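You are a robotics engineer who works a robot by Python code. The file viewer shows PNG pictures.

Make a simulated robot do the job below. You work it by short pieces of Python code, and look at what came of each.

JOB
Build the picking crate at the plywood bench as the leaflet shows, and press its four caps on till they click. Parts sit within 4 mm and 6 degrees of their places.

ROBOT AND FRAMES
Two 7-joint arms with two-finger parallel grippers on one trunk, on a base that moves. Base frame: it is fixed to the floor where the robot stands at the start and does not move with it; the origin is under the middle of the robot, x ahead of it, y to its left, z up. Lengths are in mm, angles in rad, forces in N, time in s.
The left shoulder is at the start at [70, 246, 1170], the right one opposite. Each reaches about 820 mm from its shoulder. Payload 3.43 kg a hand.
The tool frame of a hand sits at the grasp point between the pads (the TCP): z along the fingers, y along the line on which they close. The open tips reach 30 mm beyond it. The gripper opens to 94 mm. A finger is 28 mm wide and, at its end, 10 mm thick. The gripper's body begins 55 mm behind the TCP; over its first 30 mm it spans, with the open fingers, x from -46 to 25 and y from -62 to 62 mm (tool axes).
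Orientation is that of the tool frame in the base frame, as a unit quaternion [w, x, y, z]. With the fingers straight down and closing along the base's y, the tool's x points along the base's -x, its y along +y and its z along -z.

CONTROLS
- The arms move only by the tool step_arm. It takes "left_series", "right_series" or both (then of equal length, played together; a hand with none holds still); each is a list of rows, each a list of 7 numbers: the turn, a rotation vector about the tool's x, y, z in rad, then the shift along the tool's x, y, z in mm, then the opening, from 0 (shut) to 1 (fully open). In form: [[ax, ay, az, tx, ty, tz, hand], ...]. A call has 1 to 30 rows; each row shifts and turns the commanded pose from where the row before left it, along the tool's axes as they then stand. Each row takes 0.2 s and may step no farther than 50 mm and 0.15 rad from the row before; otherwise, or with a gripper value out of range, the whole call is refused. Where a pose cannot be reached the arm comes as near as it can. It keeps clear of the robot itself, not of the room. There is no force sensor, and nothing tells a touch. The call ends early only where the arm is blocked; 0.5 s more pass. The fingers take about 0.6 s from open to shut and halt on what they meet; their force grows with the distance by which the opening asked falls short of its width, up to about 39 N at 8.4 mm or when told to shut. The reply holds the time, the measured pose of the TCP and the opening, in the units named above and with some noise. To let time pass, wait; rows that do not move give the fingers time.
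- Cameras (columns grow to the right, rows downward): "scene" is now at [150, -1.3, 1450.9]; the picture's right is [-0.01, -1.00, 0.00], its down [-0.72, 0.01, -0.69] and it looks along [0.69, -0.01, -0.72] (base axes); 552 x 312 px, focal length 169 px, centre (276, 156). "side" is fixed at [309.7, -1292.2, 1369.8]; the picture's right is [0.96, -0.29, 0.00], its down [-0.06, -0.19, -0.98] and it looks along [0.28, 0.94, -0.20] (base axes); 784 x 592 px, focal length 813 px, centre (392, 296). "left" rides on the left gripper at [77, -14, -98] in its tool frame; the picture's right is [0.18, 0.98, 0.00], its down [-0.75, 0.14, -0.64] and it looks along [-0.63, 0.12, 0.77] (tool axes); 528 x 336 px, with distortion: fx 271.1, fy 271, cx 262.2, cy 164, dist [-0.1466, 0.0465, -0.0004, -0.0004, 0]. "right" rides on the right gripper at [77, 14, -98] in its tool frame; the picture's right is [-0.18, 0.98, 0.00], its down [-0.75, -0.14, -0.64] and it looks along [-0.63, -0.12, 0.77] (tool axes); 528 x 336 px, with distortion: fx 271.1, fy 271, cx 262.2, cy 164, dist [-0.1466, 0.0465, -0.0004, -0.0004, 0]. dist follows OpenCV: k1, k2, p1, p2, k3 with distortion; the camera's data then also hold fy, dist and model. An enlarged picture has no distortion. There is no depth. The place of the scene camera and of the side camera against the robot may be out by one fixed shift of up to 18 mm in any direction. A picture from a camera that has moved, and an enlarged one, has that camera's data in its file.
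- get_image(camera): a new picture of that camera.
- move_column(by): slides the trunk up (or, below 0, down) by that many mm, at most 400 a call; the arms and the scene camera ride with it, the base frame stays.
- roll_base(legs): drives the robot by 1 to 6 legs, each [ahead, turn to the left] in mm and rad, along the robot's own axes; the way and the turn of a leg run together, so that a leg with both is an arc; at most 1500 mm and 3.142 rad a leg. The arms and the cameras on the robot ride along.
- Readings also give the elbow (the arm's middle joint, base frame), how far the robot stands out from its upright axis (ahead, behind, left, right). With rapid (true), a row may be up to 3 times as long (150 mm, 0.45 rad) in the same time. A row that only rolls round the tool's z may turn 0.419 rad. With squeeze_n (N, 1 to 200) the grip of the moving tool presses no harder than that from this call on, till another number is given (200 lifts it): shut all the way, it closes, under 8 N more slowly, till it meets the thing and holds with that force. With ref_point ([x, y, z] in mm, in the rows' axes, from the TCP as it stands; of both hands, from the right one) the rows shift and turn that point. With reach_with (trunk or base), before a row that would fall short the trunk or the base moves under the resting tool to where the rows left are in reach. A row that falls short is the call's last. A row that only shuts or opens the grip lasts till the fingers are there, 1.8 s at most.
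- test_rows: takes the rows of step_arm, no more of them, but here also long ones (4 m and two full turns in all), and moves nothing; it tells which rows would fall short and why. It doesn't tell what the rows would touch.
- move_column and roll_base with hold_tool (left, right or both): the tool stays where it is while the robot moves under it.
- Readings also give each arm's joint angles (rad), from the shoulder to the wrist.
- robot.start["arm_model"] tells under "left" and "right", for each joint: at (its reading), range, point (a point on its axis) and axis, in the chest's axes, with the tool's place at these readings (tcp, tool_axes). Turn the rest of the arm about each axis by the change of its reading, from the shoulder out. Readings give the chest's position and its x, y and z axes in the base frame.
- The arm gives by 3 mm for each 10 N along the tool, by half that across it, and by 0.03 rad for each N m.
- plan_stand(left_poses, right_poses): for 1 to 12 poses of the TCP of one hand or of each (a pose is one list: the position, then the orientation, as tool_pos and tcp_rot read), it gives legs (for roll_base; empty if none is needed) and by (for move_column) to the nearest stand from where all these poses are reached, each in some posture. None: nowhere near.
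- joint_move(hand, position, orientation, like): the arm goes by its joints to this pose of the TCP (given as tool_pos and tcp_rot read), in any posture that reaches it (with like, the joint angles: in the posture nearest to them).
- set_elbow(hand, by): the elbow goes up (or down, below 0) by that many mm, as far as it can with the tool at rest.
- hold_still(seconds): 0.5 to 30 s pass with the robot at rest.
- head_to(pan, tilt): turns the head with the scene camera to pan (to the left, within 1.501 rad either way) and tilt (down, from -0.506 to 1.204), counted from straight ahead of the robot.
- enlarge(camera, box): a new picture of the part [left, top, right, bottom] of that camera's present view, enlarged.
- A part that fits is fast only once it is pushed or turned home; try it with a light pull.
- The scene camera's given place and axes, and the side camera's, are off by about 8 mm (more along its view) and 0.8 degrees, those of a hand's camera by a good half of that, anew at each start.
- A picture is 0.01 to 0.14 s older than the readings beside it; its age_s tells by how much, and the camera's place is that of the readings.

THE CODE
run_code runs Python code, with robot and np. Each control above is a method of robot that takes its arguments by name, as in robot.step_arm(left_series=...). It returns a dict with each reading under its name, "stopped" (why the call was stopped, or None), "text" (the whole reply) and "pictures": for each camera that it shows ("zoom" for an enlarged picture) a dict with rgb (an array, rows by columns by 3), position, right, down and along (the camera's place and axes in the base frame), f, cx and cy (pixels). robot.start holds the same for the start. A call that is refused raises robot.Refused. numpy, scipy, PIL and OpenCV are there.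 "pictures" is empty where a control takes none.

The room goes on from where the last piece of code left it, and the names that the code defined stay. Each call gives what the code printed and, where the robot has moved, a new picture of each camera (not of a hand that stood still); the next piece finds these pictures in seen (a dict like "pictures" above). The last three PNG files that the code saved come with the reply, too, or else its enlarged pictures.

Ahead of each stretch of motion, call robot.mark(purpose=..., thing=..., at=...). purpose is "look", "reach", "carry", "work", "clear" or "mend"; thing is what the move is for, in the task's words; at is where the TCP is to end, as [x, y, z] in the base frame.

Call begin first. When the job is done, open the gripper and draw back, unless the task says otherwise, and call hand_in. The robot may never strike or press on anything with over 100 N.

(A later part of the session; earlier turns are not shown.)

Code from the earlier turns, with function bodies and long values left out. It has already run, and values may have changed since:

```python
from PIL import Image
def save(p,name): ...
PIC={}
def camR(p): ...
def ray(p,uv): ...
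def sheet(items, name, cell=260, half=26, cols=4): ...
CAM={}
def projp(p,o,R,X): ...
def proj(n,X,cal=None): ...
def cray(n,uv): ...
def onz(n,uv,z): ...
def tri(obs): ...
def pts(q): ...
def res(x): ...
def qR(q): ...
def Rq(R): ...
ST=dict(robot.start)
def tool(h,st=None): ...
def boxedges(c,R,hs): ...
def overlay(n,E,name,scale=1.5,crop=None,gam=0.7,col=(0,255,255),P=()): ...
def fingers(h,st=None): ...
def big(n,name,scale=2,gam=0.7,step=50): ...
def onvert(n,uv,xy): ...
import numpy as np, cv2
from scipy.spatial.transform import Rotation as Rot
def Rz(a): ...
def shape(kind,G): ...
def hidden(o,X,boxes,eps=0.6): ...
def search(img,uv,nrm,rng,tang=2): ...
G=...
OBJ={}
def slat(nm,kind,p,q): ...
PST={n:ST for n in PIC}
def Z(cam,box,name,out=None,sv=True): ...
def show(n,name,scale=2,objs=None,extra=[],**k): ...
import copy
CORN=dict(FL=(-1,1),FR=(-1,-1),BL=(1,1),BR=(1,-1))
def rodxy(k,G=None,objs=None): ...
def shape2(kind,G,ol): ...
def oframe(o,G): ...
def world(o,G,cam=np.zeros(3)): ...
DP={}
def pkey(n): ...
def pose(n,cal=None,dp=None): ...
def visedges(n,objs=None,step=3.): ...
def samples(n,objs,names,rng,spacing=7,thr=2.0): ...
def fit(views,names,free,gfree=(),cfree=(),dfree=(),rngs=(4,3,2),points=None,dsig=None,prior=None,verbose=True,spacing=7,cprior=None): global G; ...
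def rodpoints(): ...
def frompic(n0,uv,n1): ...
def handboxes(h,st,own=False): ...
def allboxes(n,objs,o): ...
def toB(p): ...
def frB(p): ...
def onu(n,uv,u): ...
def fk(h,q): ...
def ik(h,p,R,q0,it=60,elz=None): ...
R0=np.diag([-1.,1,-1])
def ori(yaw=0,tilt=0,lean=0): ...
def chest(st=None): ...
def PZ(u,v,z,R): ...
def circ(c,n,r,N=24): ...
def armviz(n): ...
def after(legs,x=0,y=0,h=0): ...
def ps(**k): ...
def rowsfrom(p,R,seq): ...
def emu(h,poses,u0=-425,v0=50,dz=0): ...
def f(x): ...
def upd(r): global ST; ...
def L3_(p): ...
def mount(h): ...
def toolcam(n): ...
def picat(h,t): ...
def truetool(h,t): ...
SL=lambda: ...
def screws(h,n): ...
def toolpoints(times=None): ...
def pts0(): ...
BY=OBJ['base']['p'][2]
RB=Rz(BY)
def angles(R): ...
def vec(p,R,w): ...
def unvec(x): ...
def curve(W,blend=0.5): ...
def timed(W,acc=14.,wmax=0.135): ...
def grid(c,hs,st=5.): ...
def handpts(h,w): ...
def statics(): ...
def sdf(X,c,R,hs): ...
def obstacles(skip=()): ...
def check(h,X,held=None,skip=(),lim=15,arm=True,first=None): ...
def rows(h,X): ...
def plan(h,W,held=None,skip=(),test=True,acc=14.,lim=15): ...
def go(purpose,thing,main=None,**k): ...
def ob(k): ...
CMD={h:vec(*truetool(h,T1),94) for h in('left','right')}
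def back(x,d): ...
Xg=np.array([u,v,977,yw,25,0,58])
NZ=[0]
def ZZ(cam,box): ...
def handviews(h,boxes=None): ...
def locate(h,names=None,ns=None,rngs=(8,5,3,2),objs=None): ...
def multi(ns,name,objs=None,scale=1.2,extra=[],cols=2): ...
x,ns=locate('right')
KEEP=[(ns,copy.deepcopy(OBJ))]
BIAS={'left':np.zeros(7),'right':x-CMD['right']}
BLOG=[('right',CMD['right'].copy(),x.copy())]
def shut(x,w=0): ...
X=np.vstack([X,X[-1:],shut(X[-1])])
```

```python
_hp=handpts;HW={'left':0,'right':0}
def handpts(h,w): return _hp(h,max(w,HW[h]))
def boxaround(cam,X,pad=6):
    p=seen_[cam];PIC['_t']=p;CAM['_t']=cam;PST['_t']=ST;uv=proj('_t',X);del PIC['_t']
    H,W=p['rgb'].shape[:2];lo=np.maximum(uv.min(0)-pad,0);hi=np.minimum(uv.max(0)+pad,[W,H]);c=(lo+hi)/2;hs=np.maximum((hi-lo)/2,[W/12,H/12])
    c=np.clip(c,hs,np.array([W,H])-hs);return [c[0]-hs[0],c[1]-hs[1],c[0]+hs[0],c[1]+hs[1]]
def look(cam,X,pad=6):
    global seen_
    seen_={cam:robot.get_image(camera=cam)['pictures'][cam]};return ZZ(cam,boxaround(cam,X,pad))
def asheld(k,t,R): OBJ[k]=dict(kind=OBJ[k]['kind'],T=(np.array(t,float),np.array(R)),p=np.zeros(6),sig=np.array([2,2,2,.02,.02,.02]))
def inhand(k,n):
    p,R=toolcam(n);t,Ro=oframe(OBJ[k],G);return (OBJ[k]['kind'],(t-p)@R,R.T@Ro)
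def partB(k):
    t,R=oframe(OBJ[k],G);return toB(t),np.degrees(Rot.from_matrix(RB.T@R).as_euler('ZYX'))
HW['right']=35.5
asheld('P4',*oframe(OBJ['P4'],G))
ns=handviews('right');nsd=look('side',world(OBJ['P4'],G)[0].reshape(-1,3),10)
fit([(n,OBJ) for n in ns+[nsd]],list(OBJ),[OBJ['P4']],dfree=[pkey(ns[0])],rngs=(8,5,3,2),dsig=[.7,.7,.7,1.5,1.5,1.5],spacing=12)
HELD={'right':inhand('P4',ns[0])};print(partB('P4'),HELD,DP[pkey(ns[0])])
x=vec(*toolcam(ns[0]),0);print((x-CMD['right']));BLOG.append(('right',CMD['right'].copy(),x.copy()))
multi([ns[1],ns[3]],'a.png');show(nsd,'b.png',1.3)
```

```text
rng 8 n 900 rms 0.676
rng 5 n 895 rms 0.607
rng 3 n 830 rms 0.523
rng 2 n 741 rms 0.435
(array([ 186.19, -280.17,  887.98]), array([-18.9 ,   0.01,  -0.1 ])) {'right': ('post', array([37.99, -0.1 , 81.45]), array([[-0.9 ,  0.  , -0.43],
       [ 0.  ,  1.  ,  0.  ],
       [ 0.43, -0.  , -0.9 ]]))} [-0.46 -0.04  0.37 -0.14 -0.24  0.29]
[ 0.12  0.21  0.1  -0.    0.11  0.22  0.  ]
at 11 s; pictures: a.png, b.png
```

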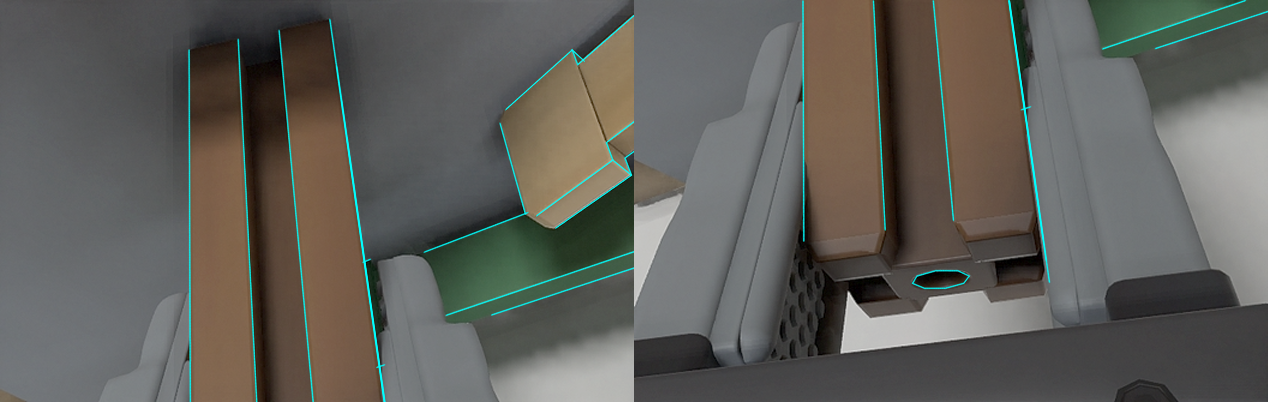

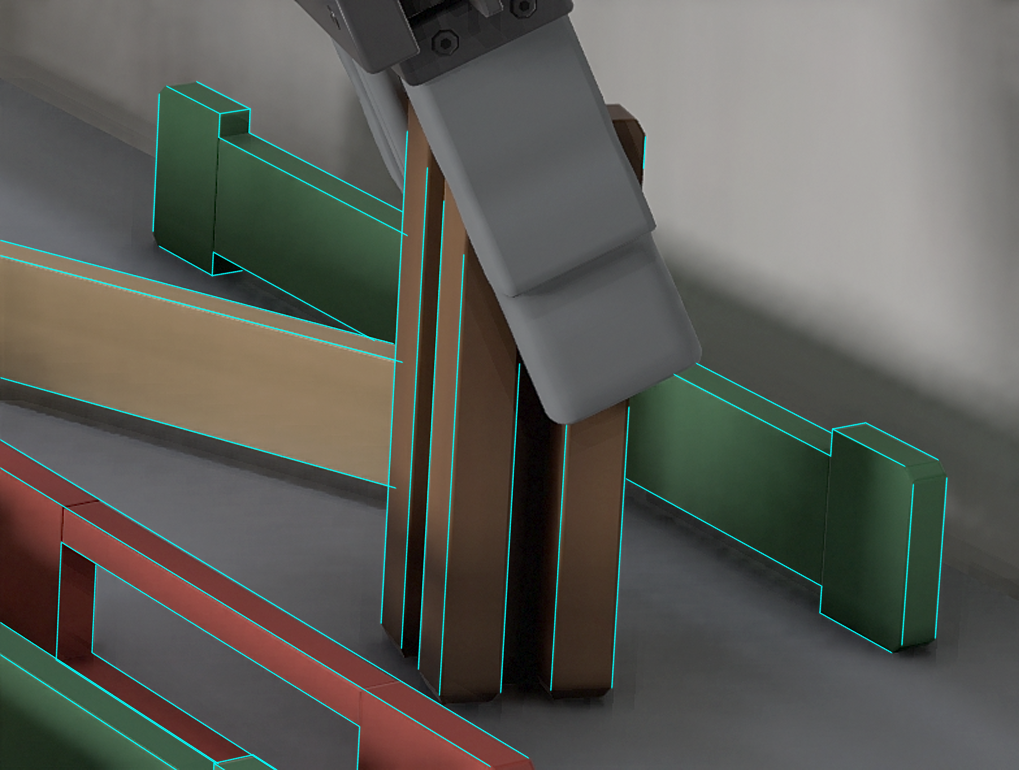

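```python
BIAS['right']=x-CMD['right']
def toolfor(h,u,v,z,yaw,w=0):
    k,t,R=HELD[h];Rt=RB@Rz(np.radians(yaw))@R.T;return vec(frB([u,v,z])-Rt@t,Rt,w)
def corner(k): return np.array(CORN[k])*[G['a']/2,G['b']/2]
def D7(u=0,v=0,z=0,yaw=0,tilt=0,lean=0,w=0): return np.array([u,v,z,yaw,tilt,lean,w],float)
Xh=toolfor('right',*corner('BR'),G['zr']+6,0)-BIAS['right'];print(Xh)
c0=CMD['right']
X=plan('right',[(c0+D7(z=45),30),(np.r_[135,-235,Xh[2]+12,-10,Xh[4],0,0],46),(Xh+D7(z=14),40,25),(Xh,15)],held=HELD['right'],skip=['P4'],lim=25)
```

```text
[  87.54 -128.29 1115.31   -0.3    25.14   -0.3     0.  ]
right 10 rows: held-mat -0.2@0.0, held-rods 5.9@10.0, body-shelf 11.8@4.0, wrist-shelf 24.5@2.0 | ik err 0.1 q_end [ 2.93  0.22  0.29  2.02 -0.43 -0.72  0.84]
   every row is in reach
at 11 s; pictures: scene, side
```

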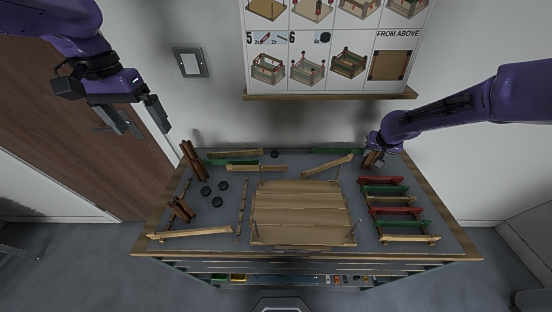

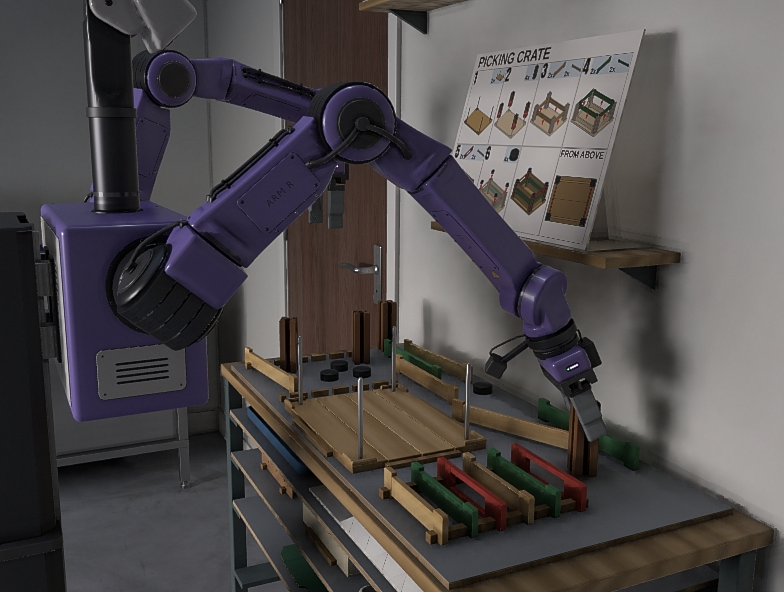

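```python
X=timed([(c0,46),(c0+D7(z=45),30),(np.r_[108,-235,Xh[2]+12,-10,Xh[4],0,0],46),(Xh+D7(z=14),40,25),(Xh,15)],acc=12)
print(len(X),check('right',X,HELD['right'],['P4'],lim=25))
r=go('carry','corner post',right=X)
def measure(h,k,side=True,scene=False,hb=None,rngs=(8,5,3,2),extra=None,pad=12):
    """fit the held part and the hand's place in the present pictures"""
    ns=handviews(h,hb);p,R=toolcam(ns[0]);_,t,Ro=HELD[h];asheld(k,p+R@t,R@Ro)
    E=world(OBJ[k],G,p+[0,0,300])[0].reshape(-1,3);E=np.vstack([E,E.mean(0)-[0,0,0]] if extra is None else [E,extra]);vs=list(ns);dk=[pkey(ns[0])]
    if side: vs.append(look('side',E,pad))
    if scene: vs.append(look('scene',E,4));dk.append(pkey(vs[-1]))
    fit([(n,OBJ) for n in vs],list(OBJ),[OBJ[k]],dfree=dk,rngs=rngs,dsig=[.7,.7,.7,1.5,1.5,1.5],spacing=12,verbose=False)
    H2=inhand(k,ns[0]);print('in-hand change',H2[1]-HELD[h][1],np.degrees(Rot.from_matrix(HELD[h][2].T@H2[2]).as_rotvec()));HELD[h]=H2
    x=vec(*toolcam(ns[0]),CMD[h][6]);BIAS[h]=x-CMD[h];BLOG.append((h,CMD[h].copy(),x.copy()))
    print(k,'at',*partB(k),'bias',BIAS[h][:6],'DP',DP[dk[0]]);return vs
vs=measure('right','P4',extra=np.array([frB([88,-128,990])]));multi(vs[:4],'a.png');show(vs[4],'b.png',1.3)
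```

```text
11 held-mat -0.2@0.0, held-rods 5.9@11.0, body-shelf 21.8@4.0 | ik err 0.0 q_end [ 2.92  0.26  0.31  2.02 -0.51 -0.75  0.91]
right t 13.7 cmd [  87.54 -128.29 1115.31   -0.3    25.14   -0.3     0.  ] read-cmd [ 0.23  0.43  0.89 -0.28  0.01 -0.2 ] w 35.5 q [2.929, 0.251, 0.307, 2.021, -0.483, -0.745, 0.895] elbow [-264. -250. 1440.] chest z 1171.3
in-hand change [0.03 0.02 0.11] [ 0.02  0.04 -0.02]
P4 at [  87.5  -125.95 1025.05] [-0.11  0.02  0.41] bias [-0.5   1.7  -0.27 -0.28  0.14 -0.22] DP [-0.18  0.1   0.43  0.21 -0.65  1.  ]
at 14 s; pictures: scene, right, side, a.png, b.png
```

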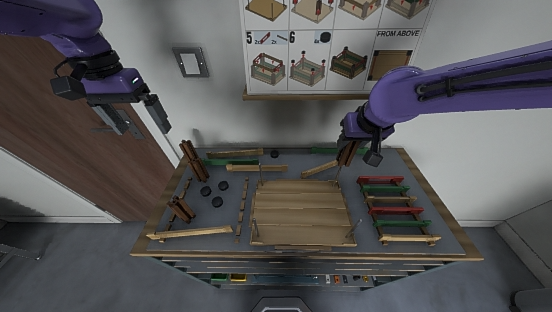

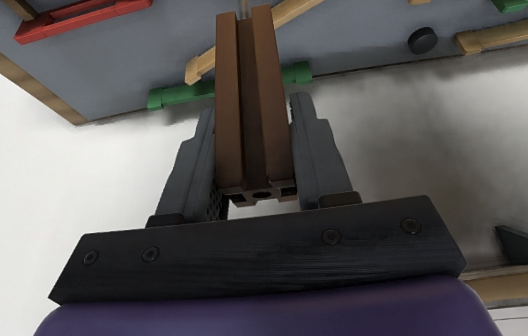

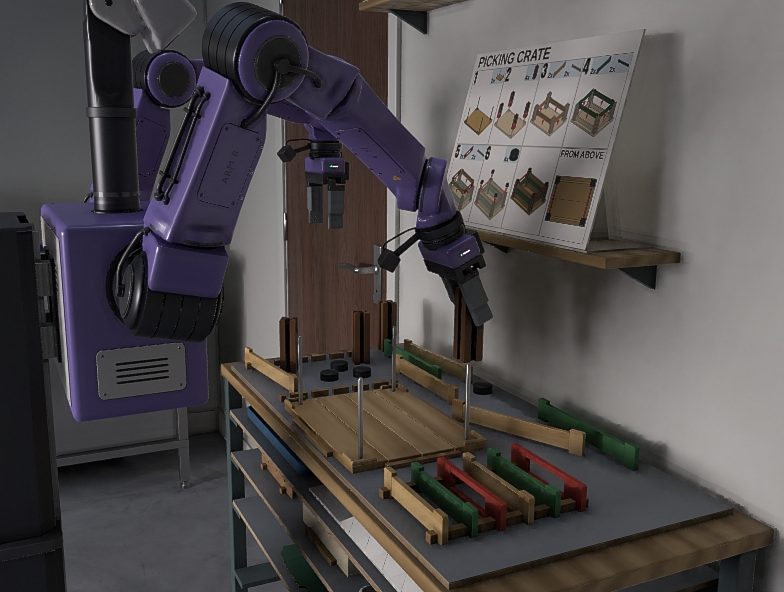

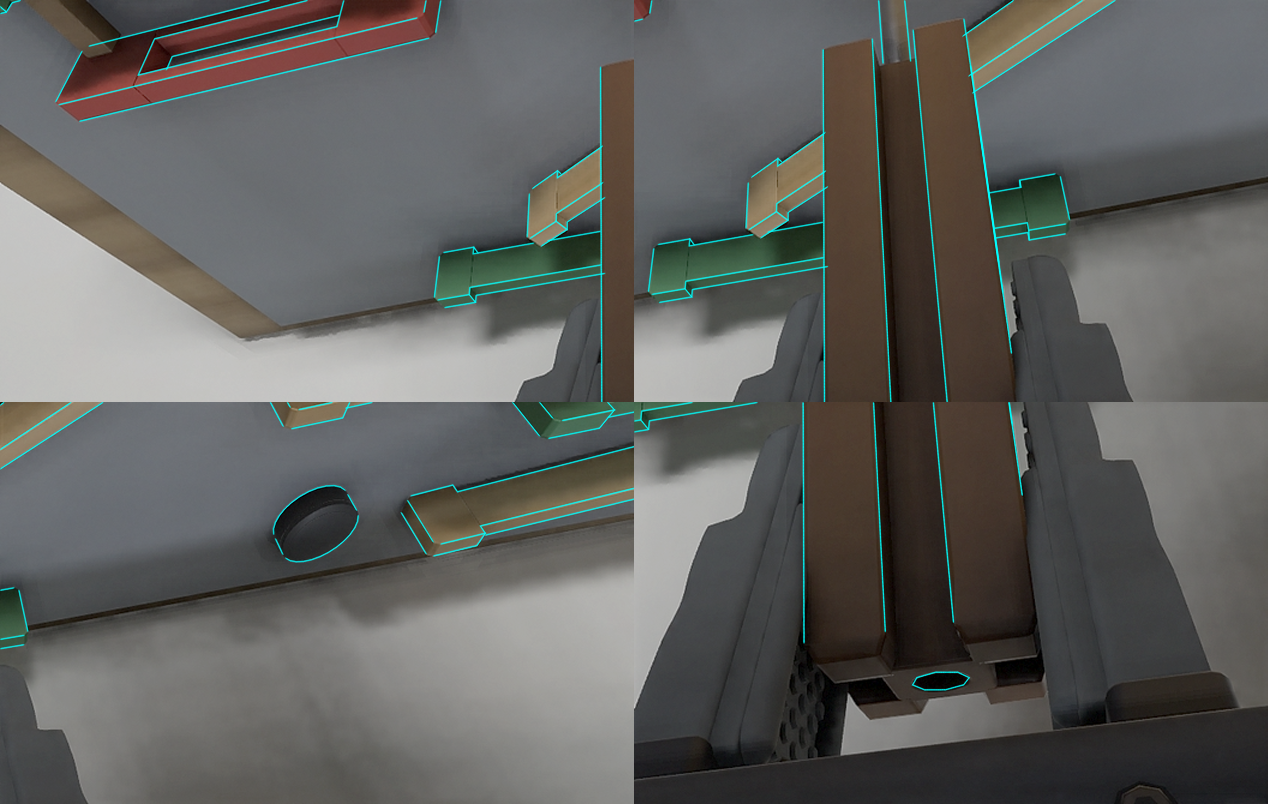

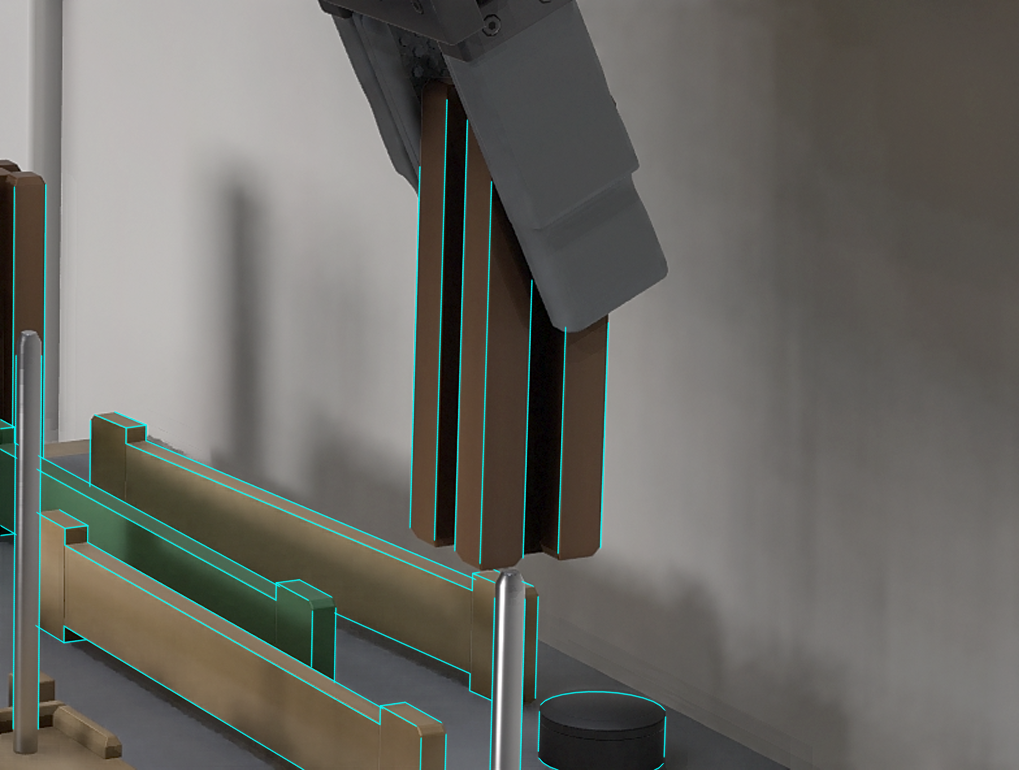

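```python
Xt=toolfor('right',*corner('BR'),G['zr']+1.5,0)-BIAS['right']
X=np.array([(CMD['right']+Xt)/2,Xt])
r=go('carry','corner post',right=X)
vs=measure('right','P4',extra=np.array([frB([88,-128,990])]));multi([vs[1],vs[4]],'a.png',scale=1)
```

```text
right t 14.4 cmd [  88.07 -129.77 1111.29    0.     25.16    0.16    0.  ] read-cmd [ 0.44  2.82  0.01 -0.44 -0.05 -0.04] w 35.5 q [2.92, 0.241, 0.304, 2.021, -0.492, -0.737, 0.895] elbow [-263. -250. 1438.] chest z 1171.3
in-hand change [-0.27 -0.   -0.26] [ 0.01 -0.08  0.02]
P4 at [  88.86 -127.53 1022.27] [-0.11  0.14 -0.16] bias [ 0.53  2.51  0.62 -0.33 -0.08 -0.03] DP [-0.86 -1.02  0.7   1.5  -2.32  1.57]
at 14 s; pictures: scene, right, side, a.png
```

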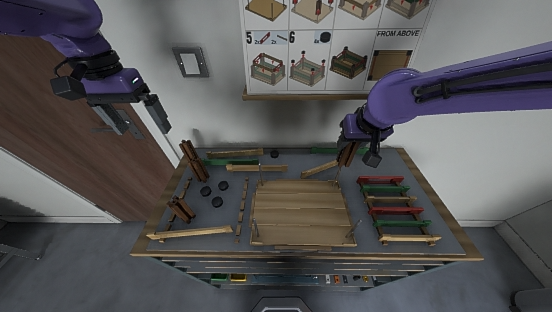

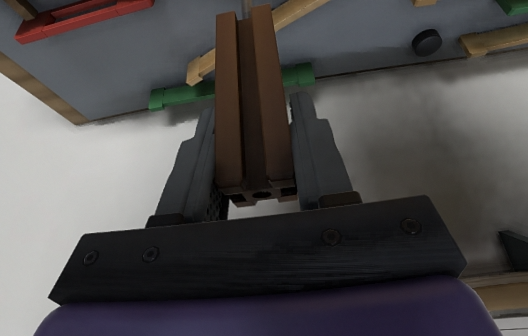

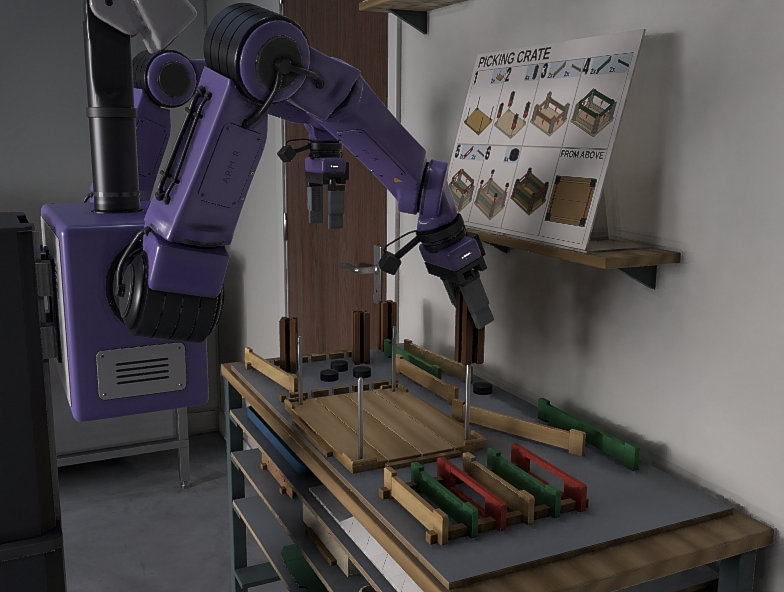

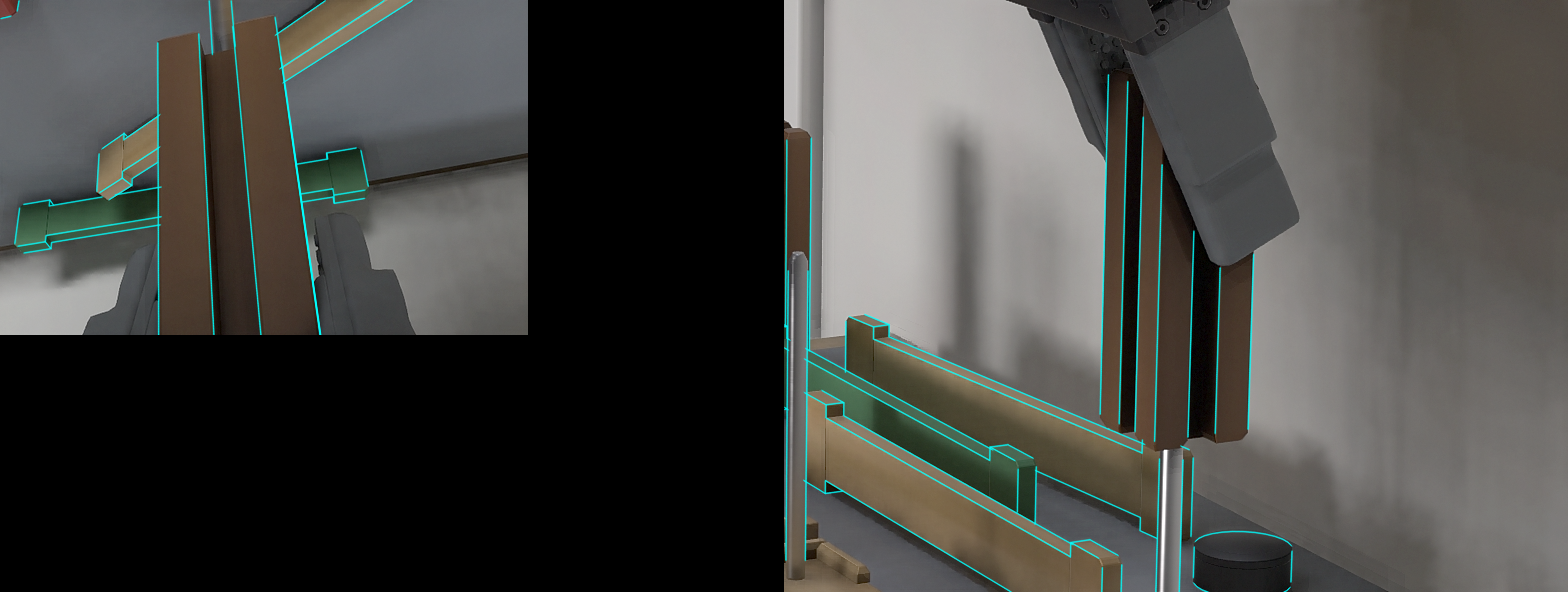

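```python
Xt=toolfor('right',*corner('BR'),G['zr']-10,0)-BIAS['right'];c0=CMD['right'].copy();Xt=np.r_[c0[:2]+0.7*(Xt[:2]-c0[:2]),Xt[2],c0[3:]]
X=np.array([np.r_[Xt[:2],c0[2]+(Xt[2]-c0[2])*f,Xt[3:]] for f in(.2,.45,.72,1)])
r=go('work','corner post',right=X)
vs=measure('right','P4',extra=np.array([frB([88,-128,990])]));multi([vs[1],vs[4]],'a.png',scale=1)
```

```text
right t 15.6 cmd [  87.35 -130.34 1098.54    0.     25.16    0.16    0.  ] read-cmd [ 1.11  0.96  0.16 -0.43 -0.02 -0.51] w 35.5 q [2.906, 0.234, 0.288, 2.04, -0.517, -0.686, 0.894] elbow [-255. -249. 1441.] chest z 1171.3
in-hand change [0.28 0.03 0.24] [ 0.02  0.1  -0.05]
P4 at [  88.1  -128.63 1008.96] [-0.12  0.08  0.27] bias [ 0.38  1.29  0.39 -0.49  0.08 -0.5 ] DP [-0.23 -0.62  0.93  1.16 -0.65  0.01]
at 16 s; pictures: scene, right, side, a.png
```

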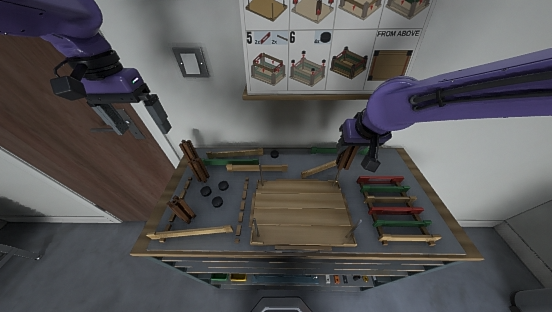

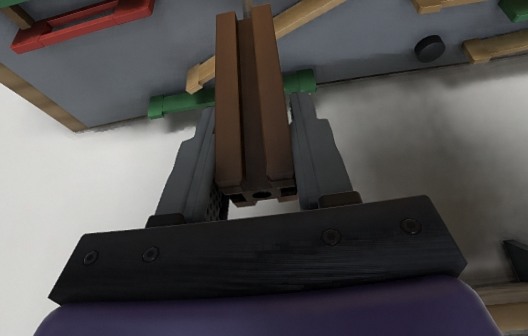

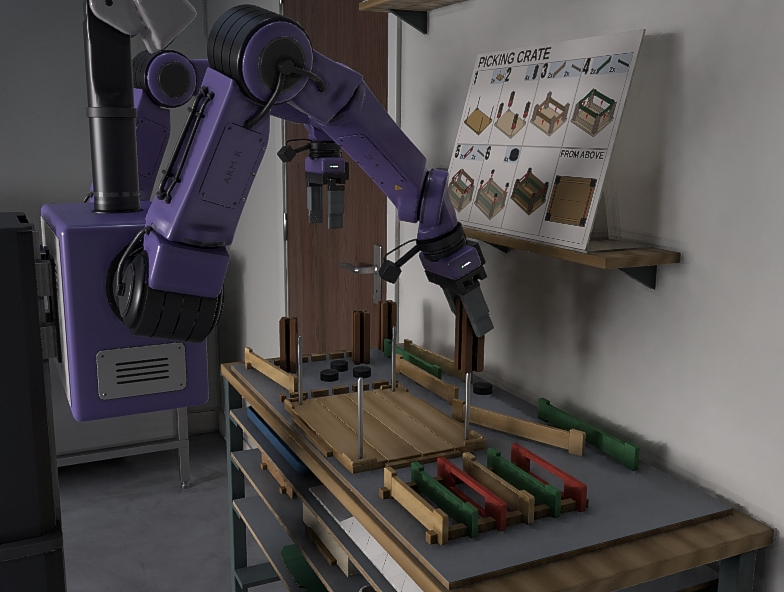

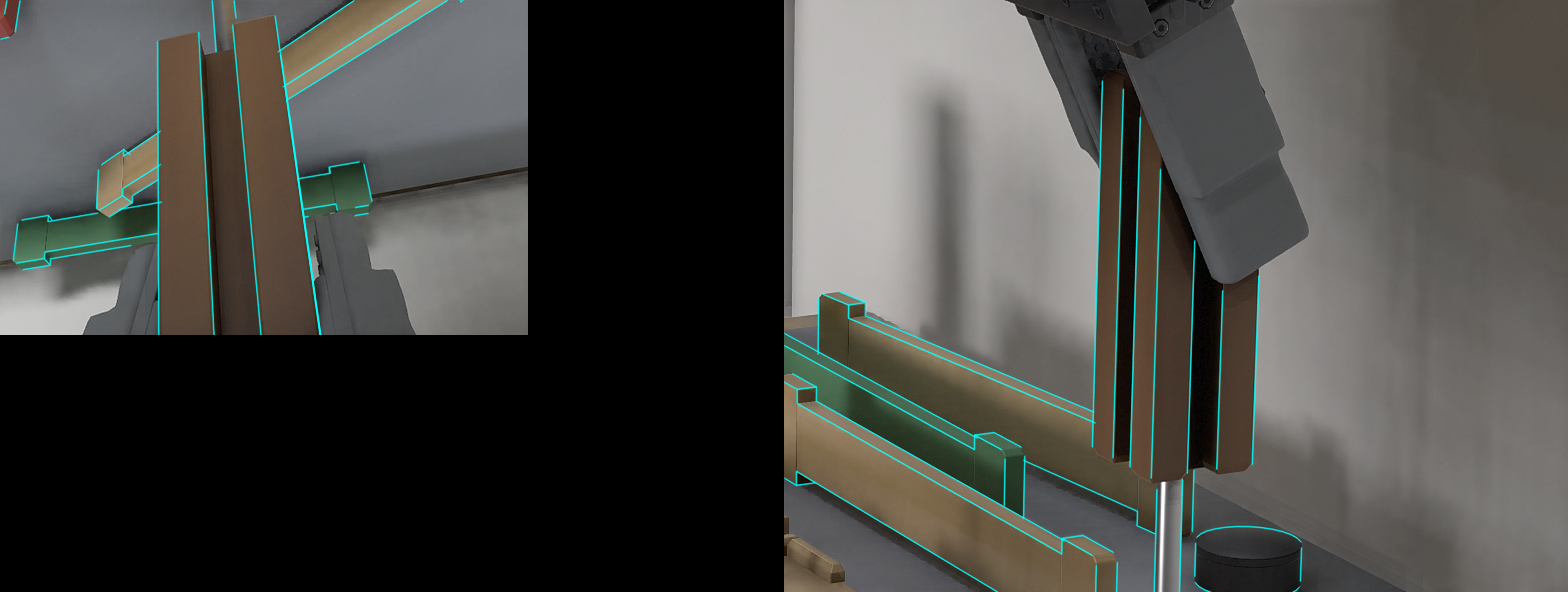

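```python
b=BIAS['right'].copy();b[1]=0.9;b[3:6]=[-.35,.08,-.25]
Xt=toolfor('right',*corner('BR'),G['zb']-0.4,0)-b
X=timed([(CMD['right'],46),(Xt+D7(z=12),22,3),(Xt,5)],acc=8);print(len(X),check('right',X,HELD['right'],['P4']))
r=go('work','corner post',right=X)
vs=measure('right','P4');multi([vs[1],vs[4]],'a.png',scale=1)
```

```text
9 held-rods -2.4@8.0, held-board -0.9@9.0, held-mat 11.5@9.0, tip-rods 12.6@3.7, finger-rods 13.2@5.3 | ik err 0.0 q_end [ 2.69  0.02  0.18  2.09 -0.72 -0.27  0.95]
right t 17.8 cmd [  87.18 -128.97  989.61    0.11   25.24    0.21    0.  ] read-cmd [ 0.75  2.2   1.99  0.07 -0.25  0.03] w 35.5 q [2.693, 0.028, 0.187, 2.093, -0.712, -0.283, 0.951] elbow [-200. -195. 1418.] chest z 1170.9
in-hand change [-0.01  0.    0.13] [-0.01 -0.07 -0.02]
P4 at [  87.65 -128.42  900.01] [ 0.36  0.17 -0.28] bias [ 0.29  0.97  0.48  0.15 -0.16  0.04] DP [-0.11 -0.09  0.33  0.2   0.07 -0.01]
at 18 s; pictures: scene, right, side, a.png
```

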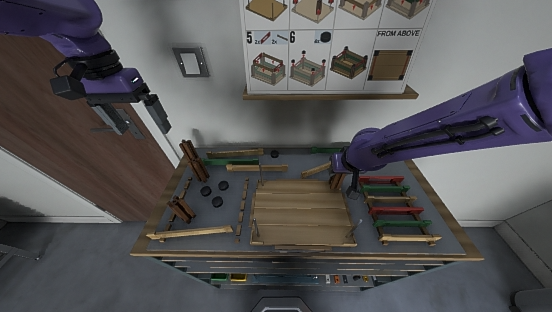

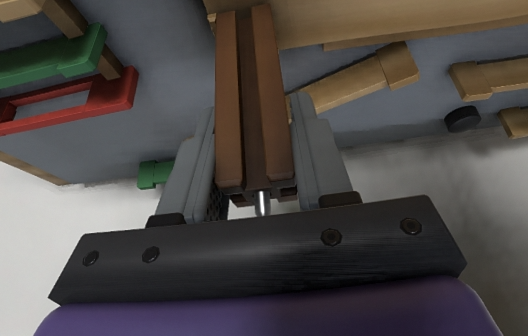

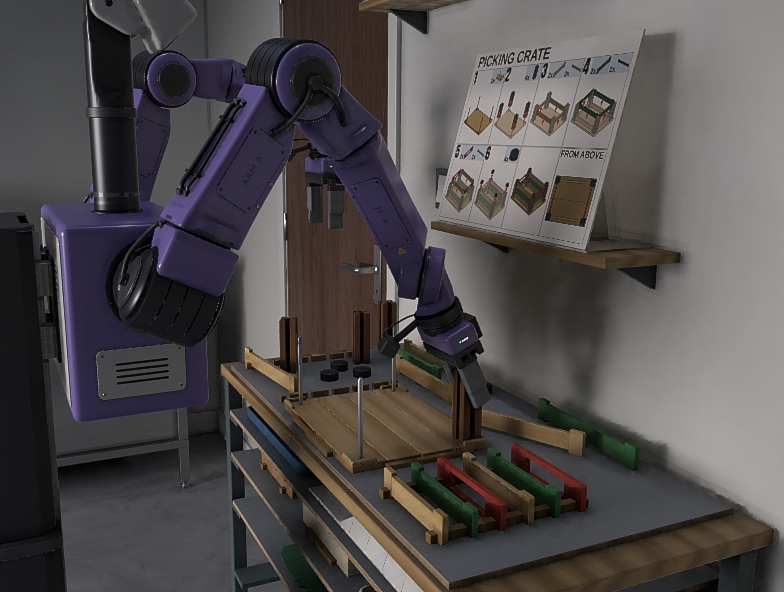

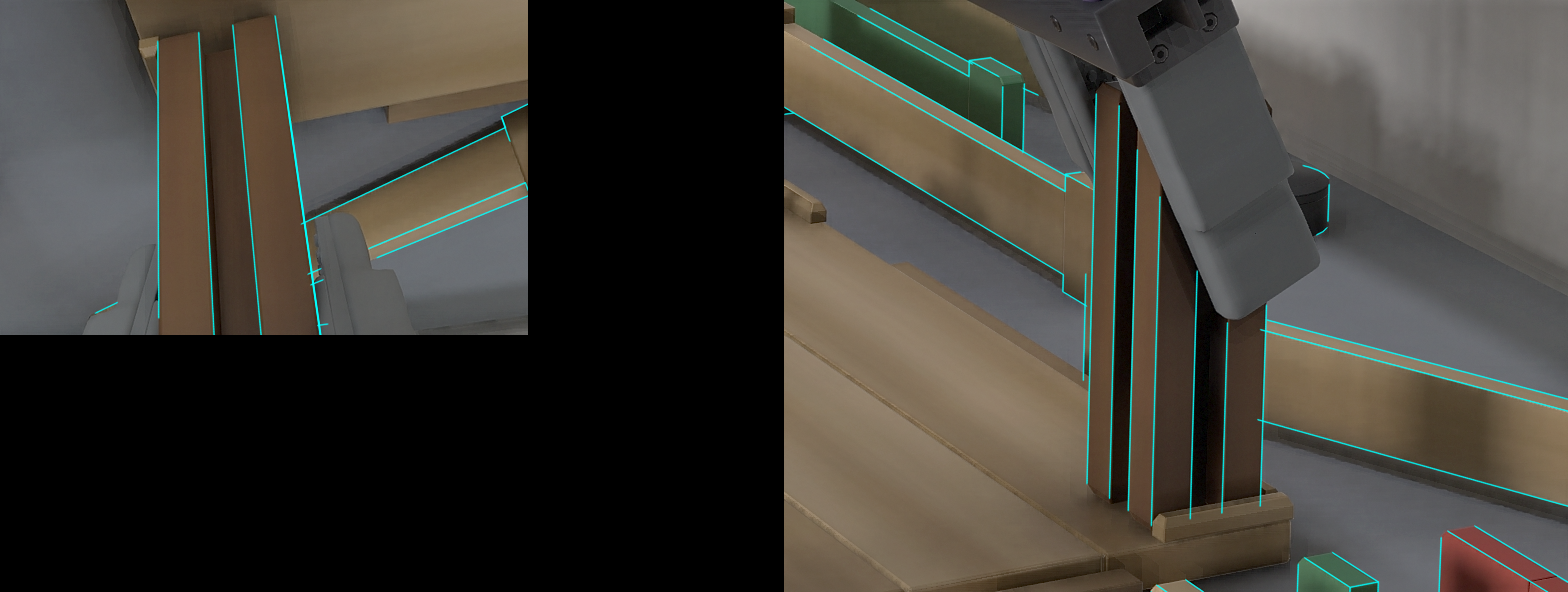

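```python
def placed(k,u,v,z,yaw):
    OBJ[k]=dict(kind=OBJ[k]['kind'],p=np.r_[frB([u,v]),BY+np.radians(yaw)],dz=z-G['zt'],sig=np.array([2,2,.03]))
def leave(h,w,W,acc=14.):
    c=shut(CMD[h],w);HW[h]=0
    X=np.vstack([c,timed([(c,46)]+W,acc=acc)]);print(h,len(X),'rows:',check(h,X[1:],first=c))
    if len(X)<=30: print('  ',robot.test_rows(**{h+'_series':rows(h,X)})['text'])
    return X
placed('P4',*corner('BR'),G['zb'],0)
c=shut(CMD['right'],56)
X=leave('right',56,[(back(c,85),35),(D7(35,-290,1090,70,5,0,35),46),(D7(30,-300,1030,90,0,0,26),40)])
```

```text
right 18 rows: tip-P4 1.9@3.0, finger-P4 9.2@1.7, tip-rods 9.8@3.3 | ik err 0.0 q_end [ 2.77  1.01  0.27  1.95 -0.69 -1.49 -0.64]
   every row is in reach
at 18 s; pictures: scene, side
```

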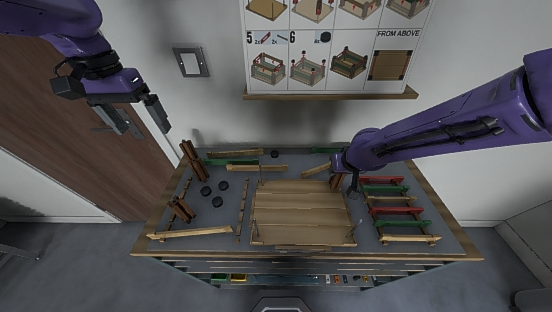

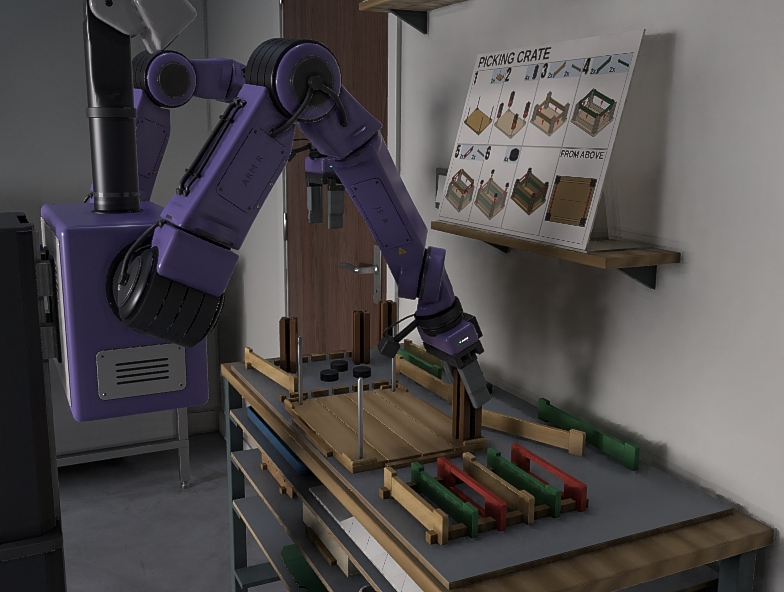

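```python
X=leave('right',56,[(back(c,95),35,25),(D7(35,-270,1085,60,8,0,40),46),(D7(30,-300,1030,90,0,0,26),40)])
r=go('clear','corner post',right=X)
x,ns=locate('right');BIAS['right']=x-CMD['right'];BLOG.append(('right',CMD['right'].copy(),x.copy()));multi(ns,'a.png');KEEP.append((ns,copy.deepcopy(OBJ)))
```

```text
right 20 rows: tip-P4 11.0@0.0, finger-P4 11.1@0.0 | ik err 0.0 q_end [ 2.74  1.07  0.34  1.95 -0.72 -1.56 -0.59]
   every row is in reach
right t 22.5 cmd [  30. -300. 1030.   90.    0.    0.   26.] read-cmd [ 1.02  1.36  0.4  -0.31  0.24  0.1 ] w 26.3 q [2.758, 1.045, 0.307, 1.948, -0.702, -1.534, -0.6] elbow [-267. -433. 1302.] chest z 1171.6
right DP [-1.28 -0.68 -0.13  0.64 -1.35  0.52] true-cmd [ 0.51  0.69 -0.5  -0.23  0.04 -0.06]
at 22 s; pictures: scene, right, side, a.png
```

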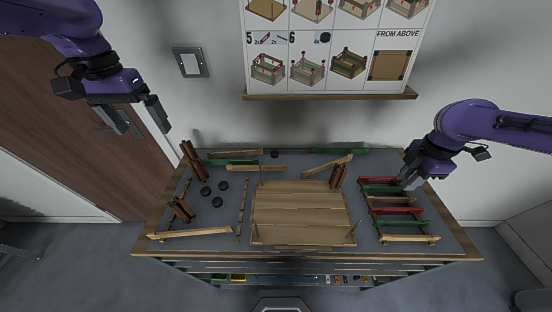

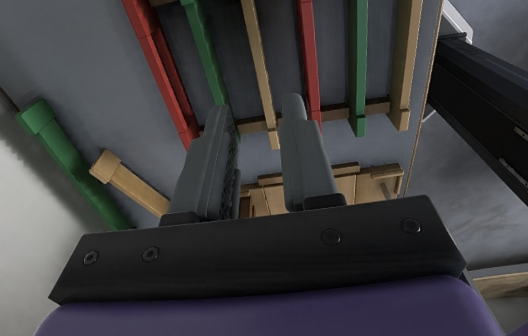

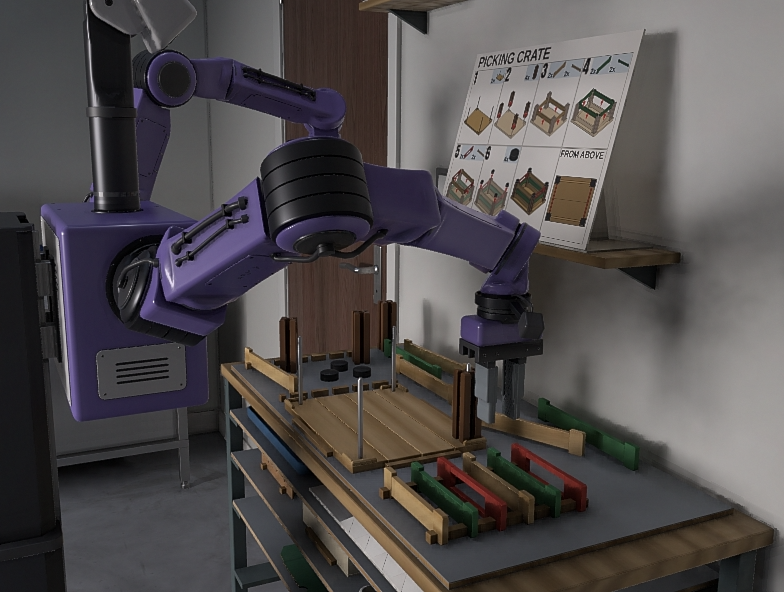

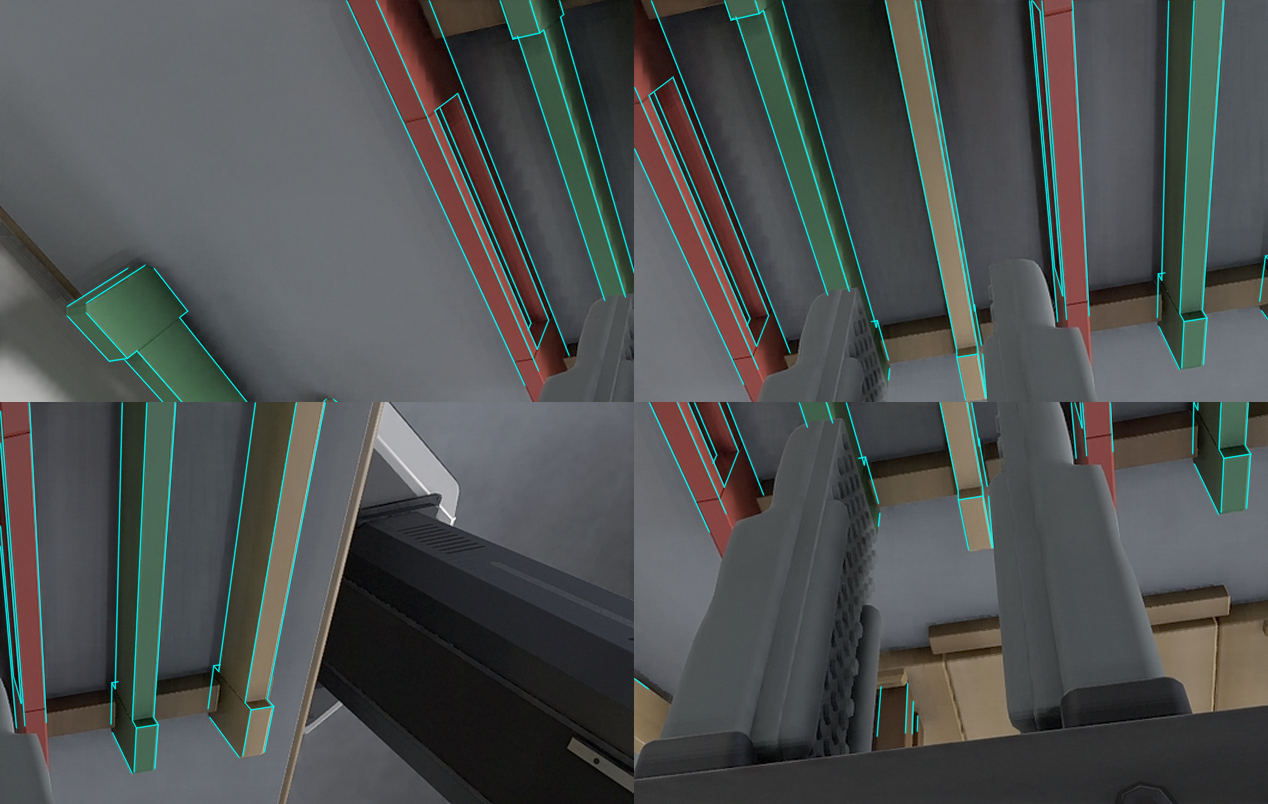

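```python
u,v,yw=ob('P1');Xg=D7(u,v,977,yw,0,0,58);Xa=back(Xg,62)
X=plan('left',[(back(Xg,140)+D7(w=6),46),(Xa,35)])
r=go('reach','corner post',left=X)
def loc(h,show_=True,**k):
    x,ns=locate(h,**k);BIAS[h]=x-CMD[h];BLOG.append((h,CMD[h].copy(),x.copy()));KEEP.append((ns,copy.deepcopy(OBJ)))
    if show_: multi(ns,'a.png',scale=1)
    return ns
ns=loc('left')
```

```text
left 8 rows:  | ik err 0.0 q_end [ 2.87 -0.32 -0.31  2.19  0.78 -0.99 -0.81]
   every row is in reach
left t 24.6 cmd [ -31.37  358.45 1039.    -26.75    0.      0.     58.  ] read-cmd [ 0.5   1.54 -1.3   0.12  0.09 -0.13] w 57.5 q [2.902, -0.223, -0.26, 2.187, 0.632, -0.946, -0.714] elbow [-269.  247. 1441.] chest z 1171.2
left DP [ 0.69  1.79  0.37 -1.97  0.7   0.45] true-cmd [ 0.42  1.34 -0.77 -0.01  0.13  0.06]
at 25 s; pictures: scene, left, side, a.png
```

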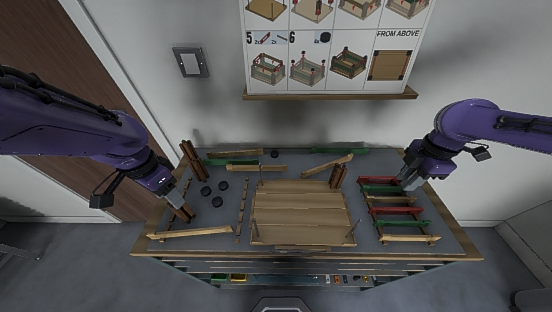

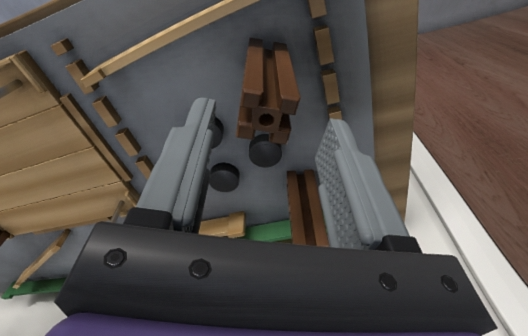

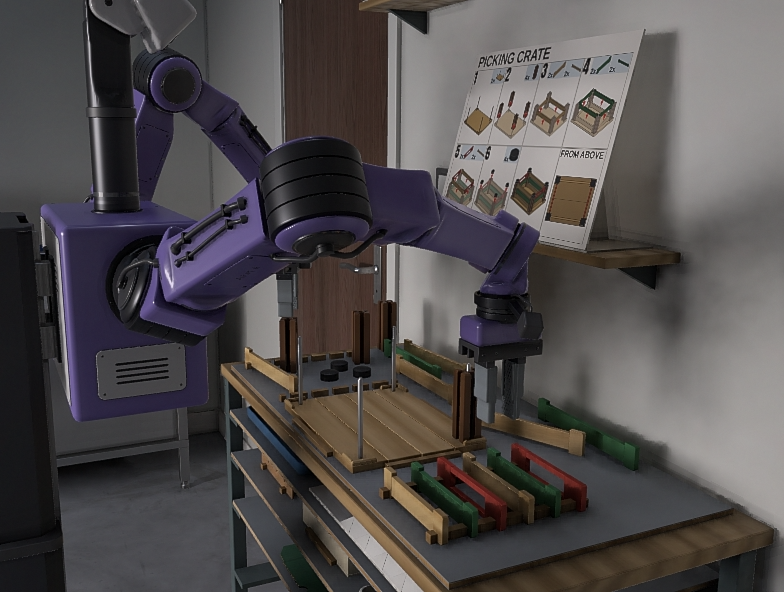

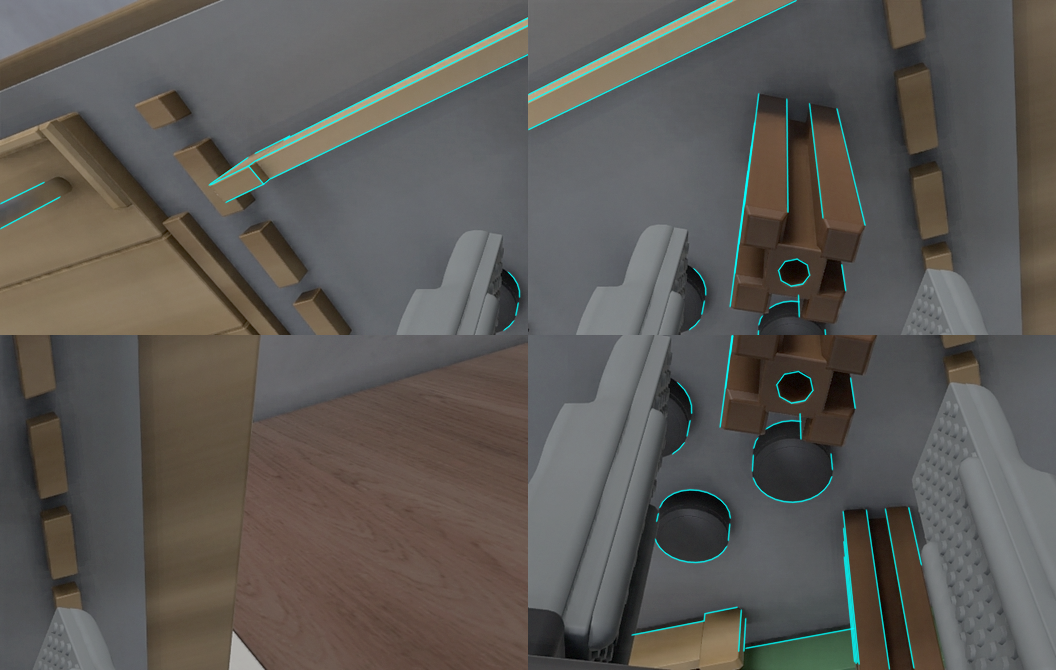

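```python
def grasp(h,k,thing,Xg,v=30,W=None,**kw):
    X=timed([(CMD[h],46)]+(W or [])+[(Xg-BIAS[h],v)],acc=10);X=np.vstack([X,X[-1:],shut(X[-1])])
    go('reach',thing,**{h:X},**kw);HW[h]=ST[h+'_gripper_width'];took(h,k)
def took(h,k,side=True,scene=False):
    asheld(k,*oframe(OBJ[k],G));ns=handviews(h);vs=list(ns);dk=[pkey(ns[0])];E=world(OBJ[k],G)[0].reshape(-1,3)
    if side: vs.append(look('side',E,10))
    if scene: vs.append(look('scene',E,4));dk.append(pkey(vs[-1]))
    fit([(n,OBJ) for n in vs],list(OBJ),[OBJ[k]],dfree=dk,rngs=(8,5,3,2),dsig=[.7,.7,.7,1.5,1.5,1.5],spacing=12,verbose=False)
    HELD[h]=inhand(k,ns[0]);x=vec(*toolcam(ns[0]),0);BIAS[h]=x-CMD[h];BLOG.append((h,CMD[h].copy(),x.copy()))
    print(k,'at',*partB(k),'moved',OBJ[k]['p'][:3],'in hand',HELD[h][1],np.degrees(Rot.from_matrix(R0@HELD[h][2]).as_euler('ZYX')),'bias',BIAS[h][:6])
    multi([vs[1],vs[3]]+vs[4:],'a.png',scale=1)
grasp('left','P1','corner post',Xg)
Xh=toolfor('left',*corner('FR'),G['zr']+4,0)-BIAS['left'];c0=CMD['left']
X=plan('left',[(c0+D7(z=165),46),(Xh+D7(z=25),46,40),(Xh,15)],held=HELD['left'],skip=['P1'],acc=12)
```

```text
left t 26.9 cmd [-31.79 357.11 977.77 -26.75  -0.13  -0.06   0.  ] read-cmd [ 1.78  0.43 -0.37  0.11  0.23 -0.07] w 35.4 q [2.747, -0.171, -0.229, 2.208, 0.613, -0.721, -0.803] elbow [-223.  261. 1422.] chest z 1171.2
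P1 at [-31.61 357.68 888.84] [-26.63   0.06   0.67] moved [ 0.12 -0.8   0.8 ] in hand [ 1.81  1.13 88.13] [0.16 0.15 0.72] bias [ 1.18 -1.13 -0.79 -0.04  0.23  0.1 ]
left 17 rows: held-mat 1.3@0.0, held-rods 4.8@17.0 | ik err 50.0 q_end [ 2.63 -0.38  1.07  1.36  0.12 -1.44  1.58]
   left hand would fall short: row 15 (row 15: the arm would meet the robot's body; short by 14.0 mm and 0.017 rad; another posture of the arm reaches the last pose; with reach_with the robot looks for a place from which the rows are in reach)
at 27 s; pictures: scene, left, side, a.png
```

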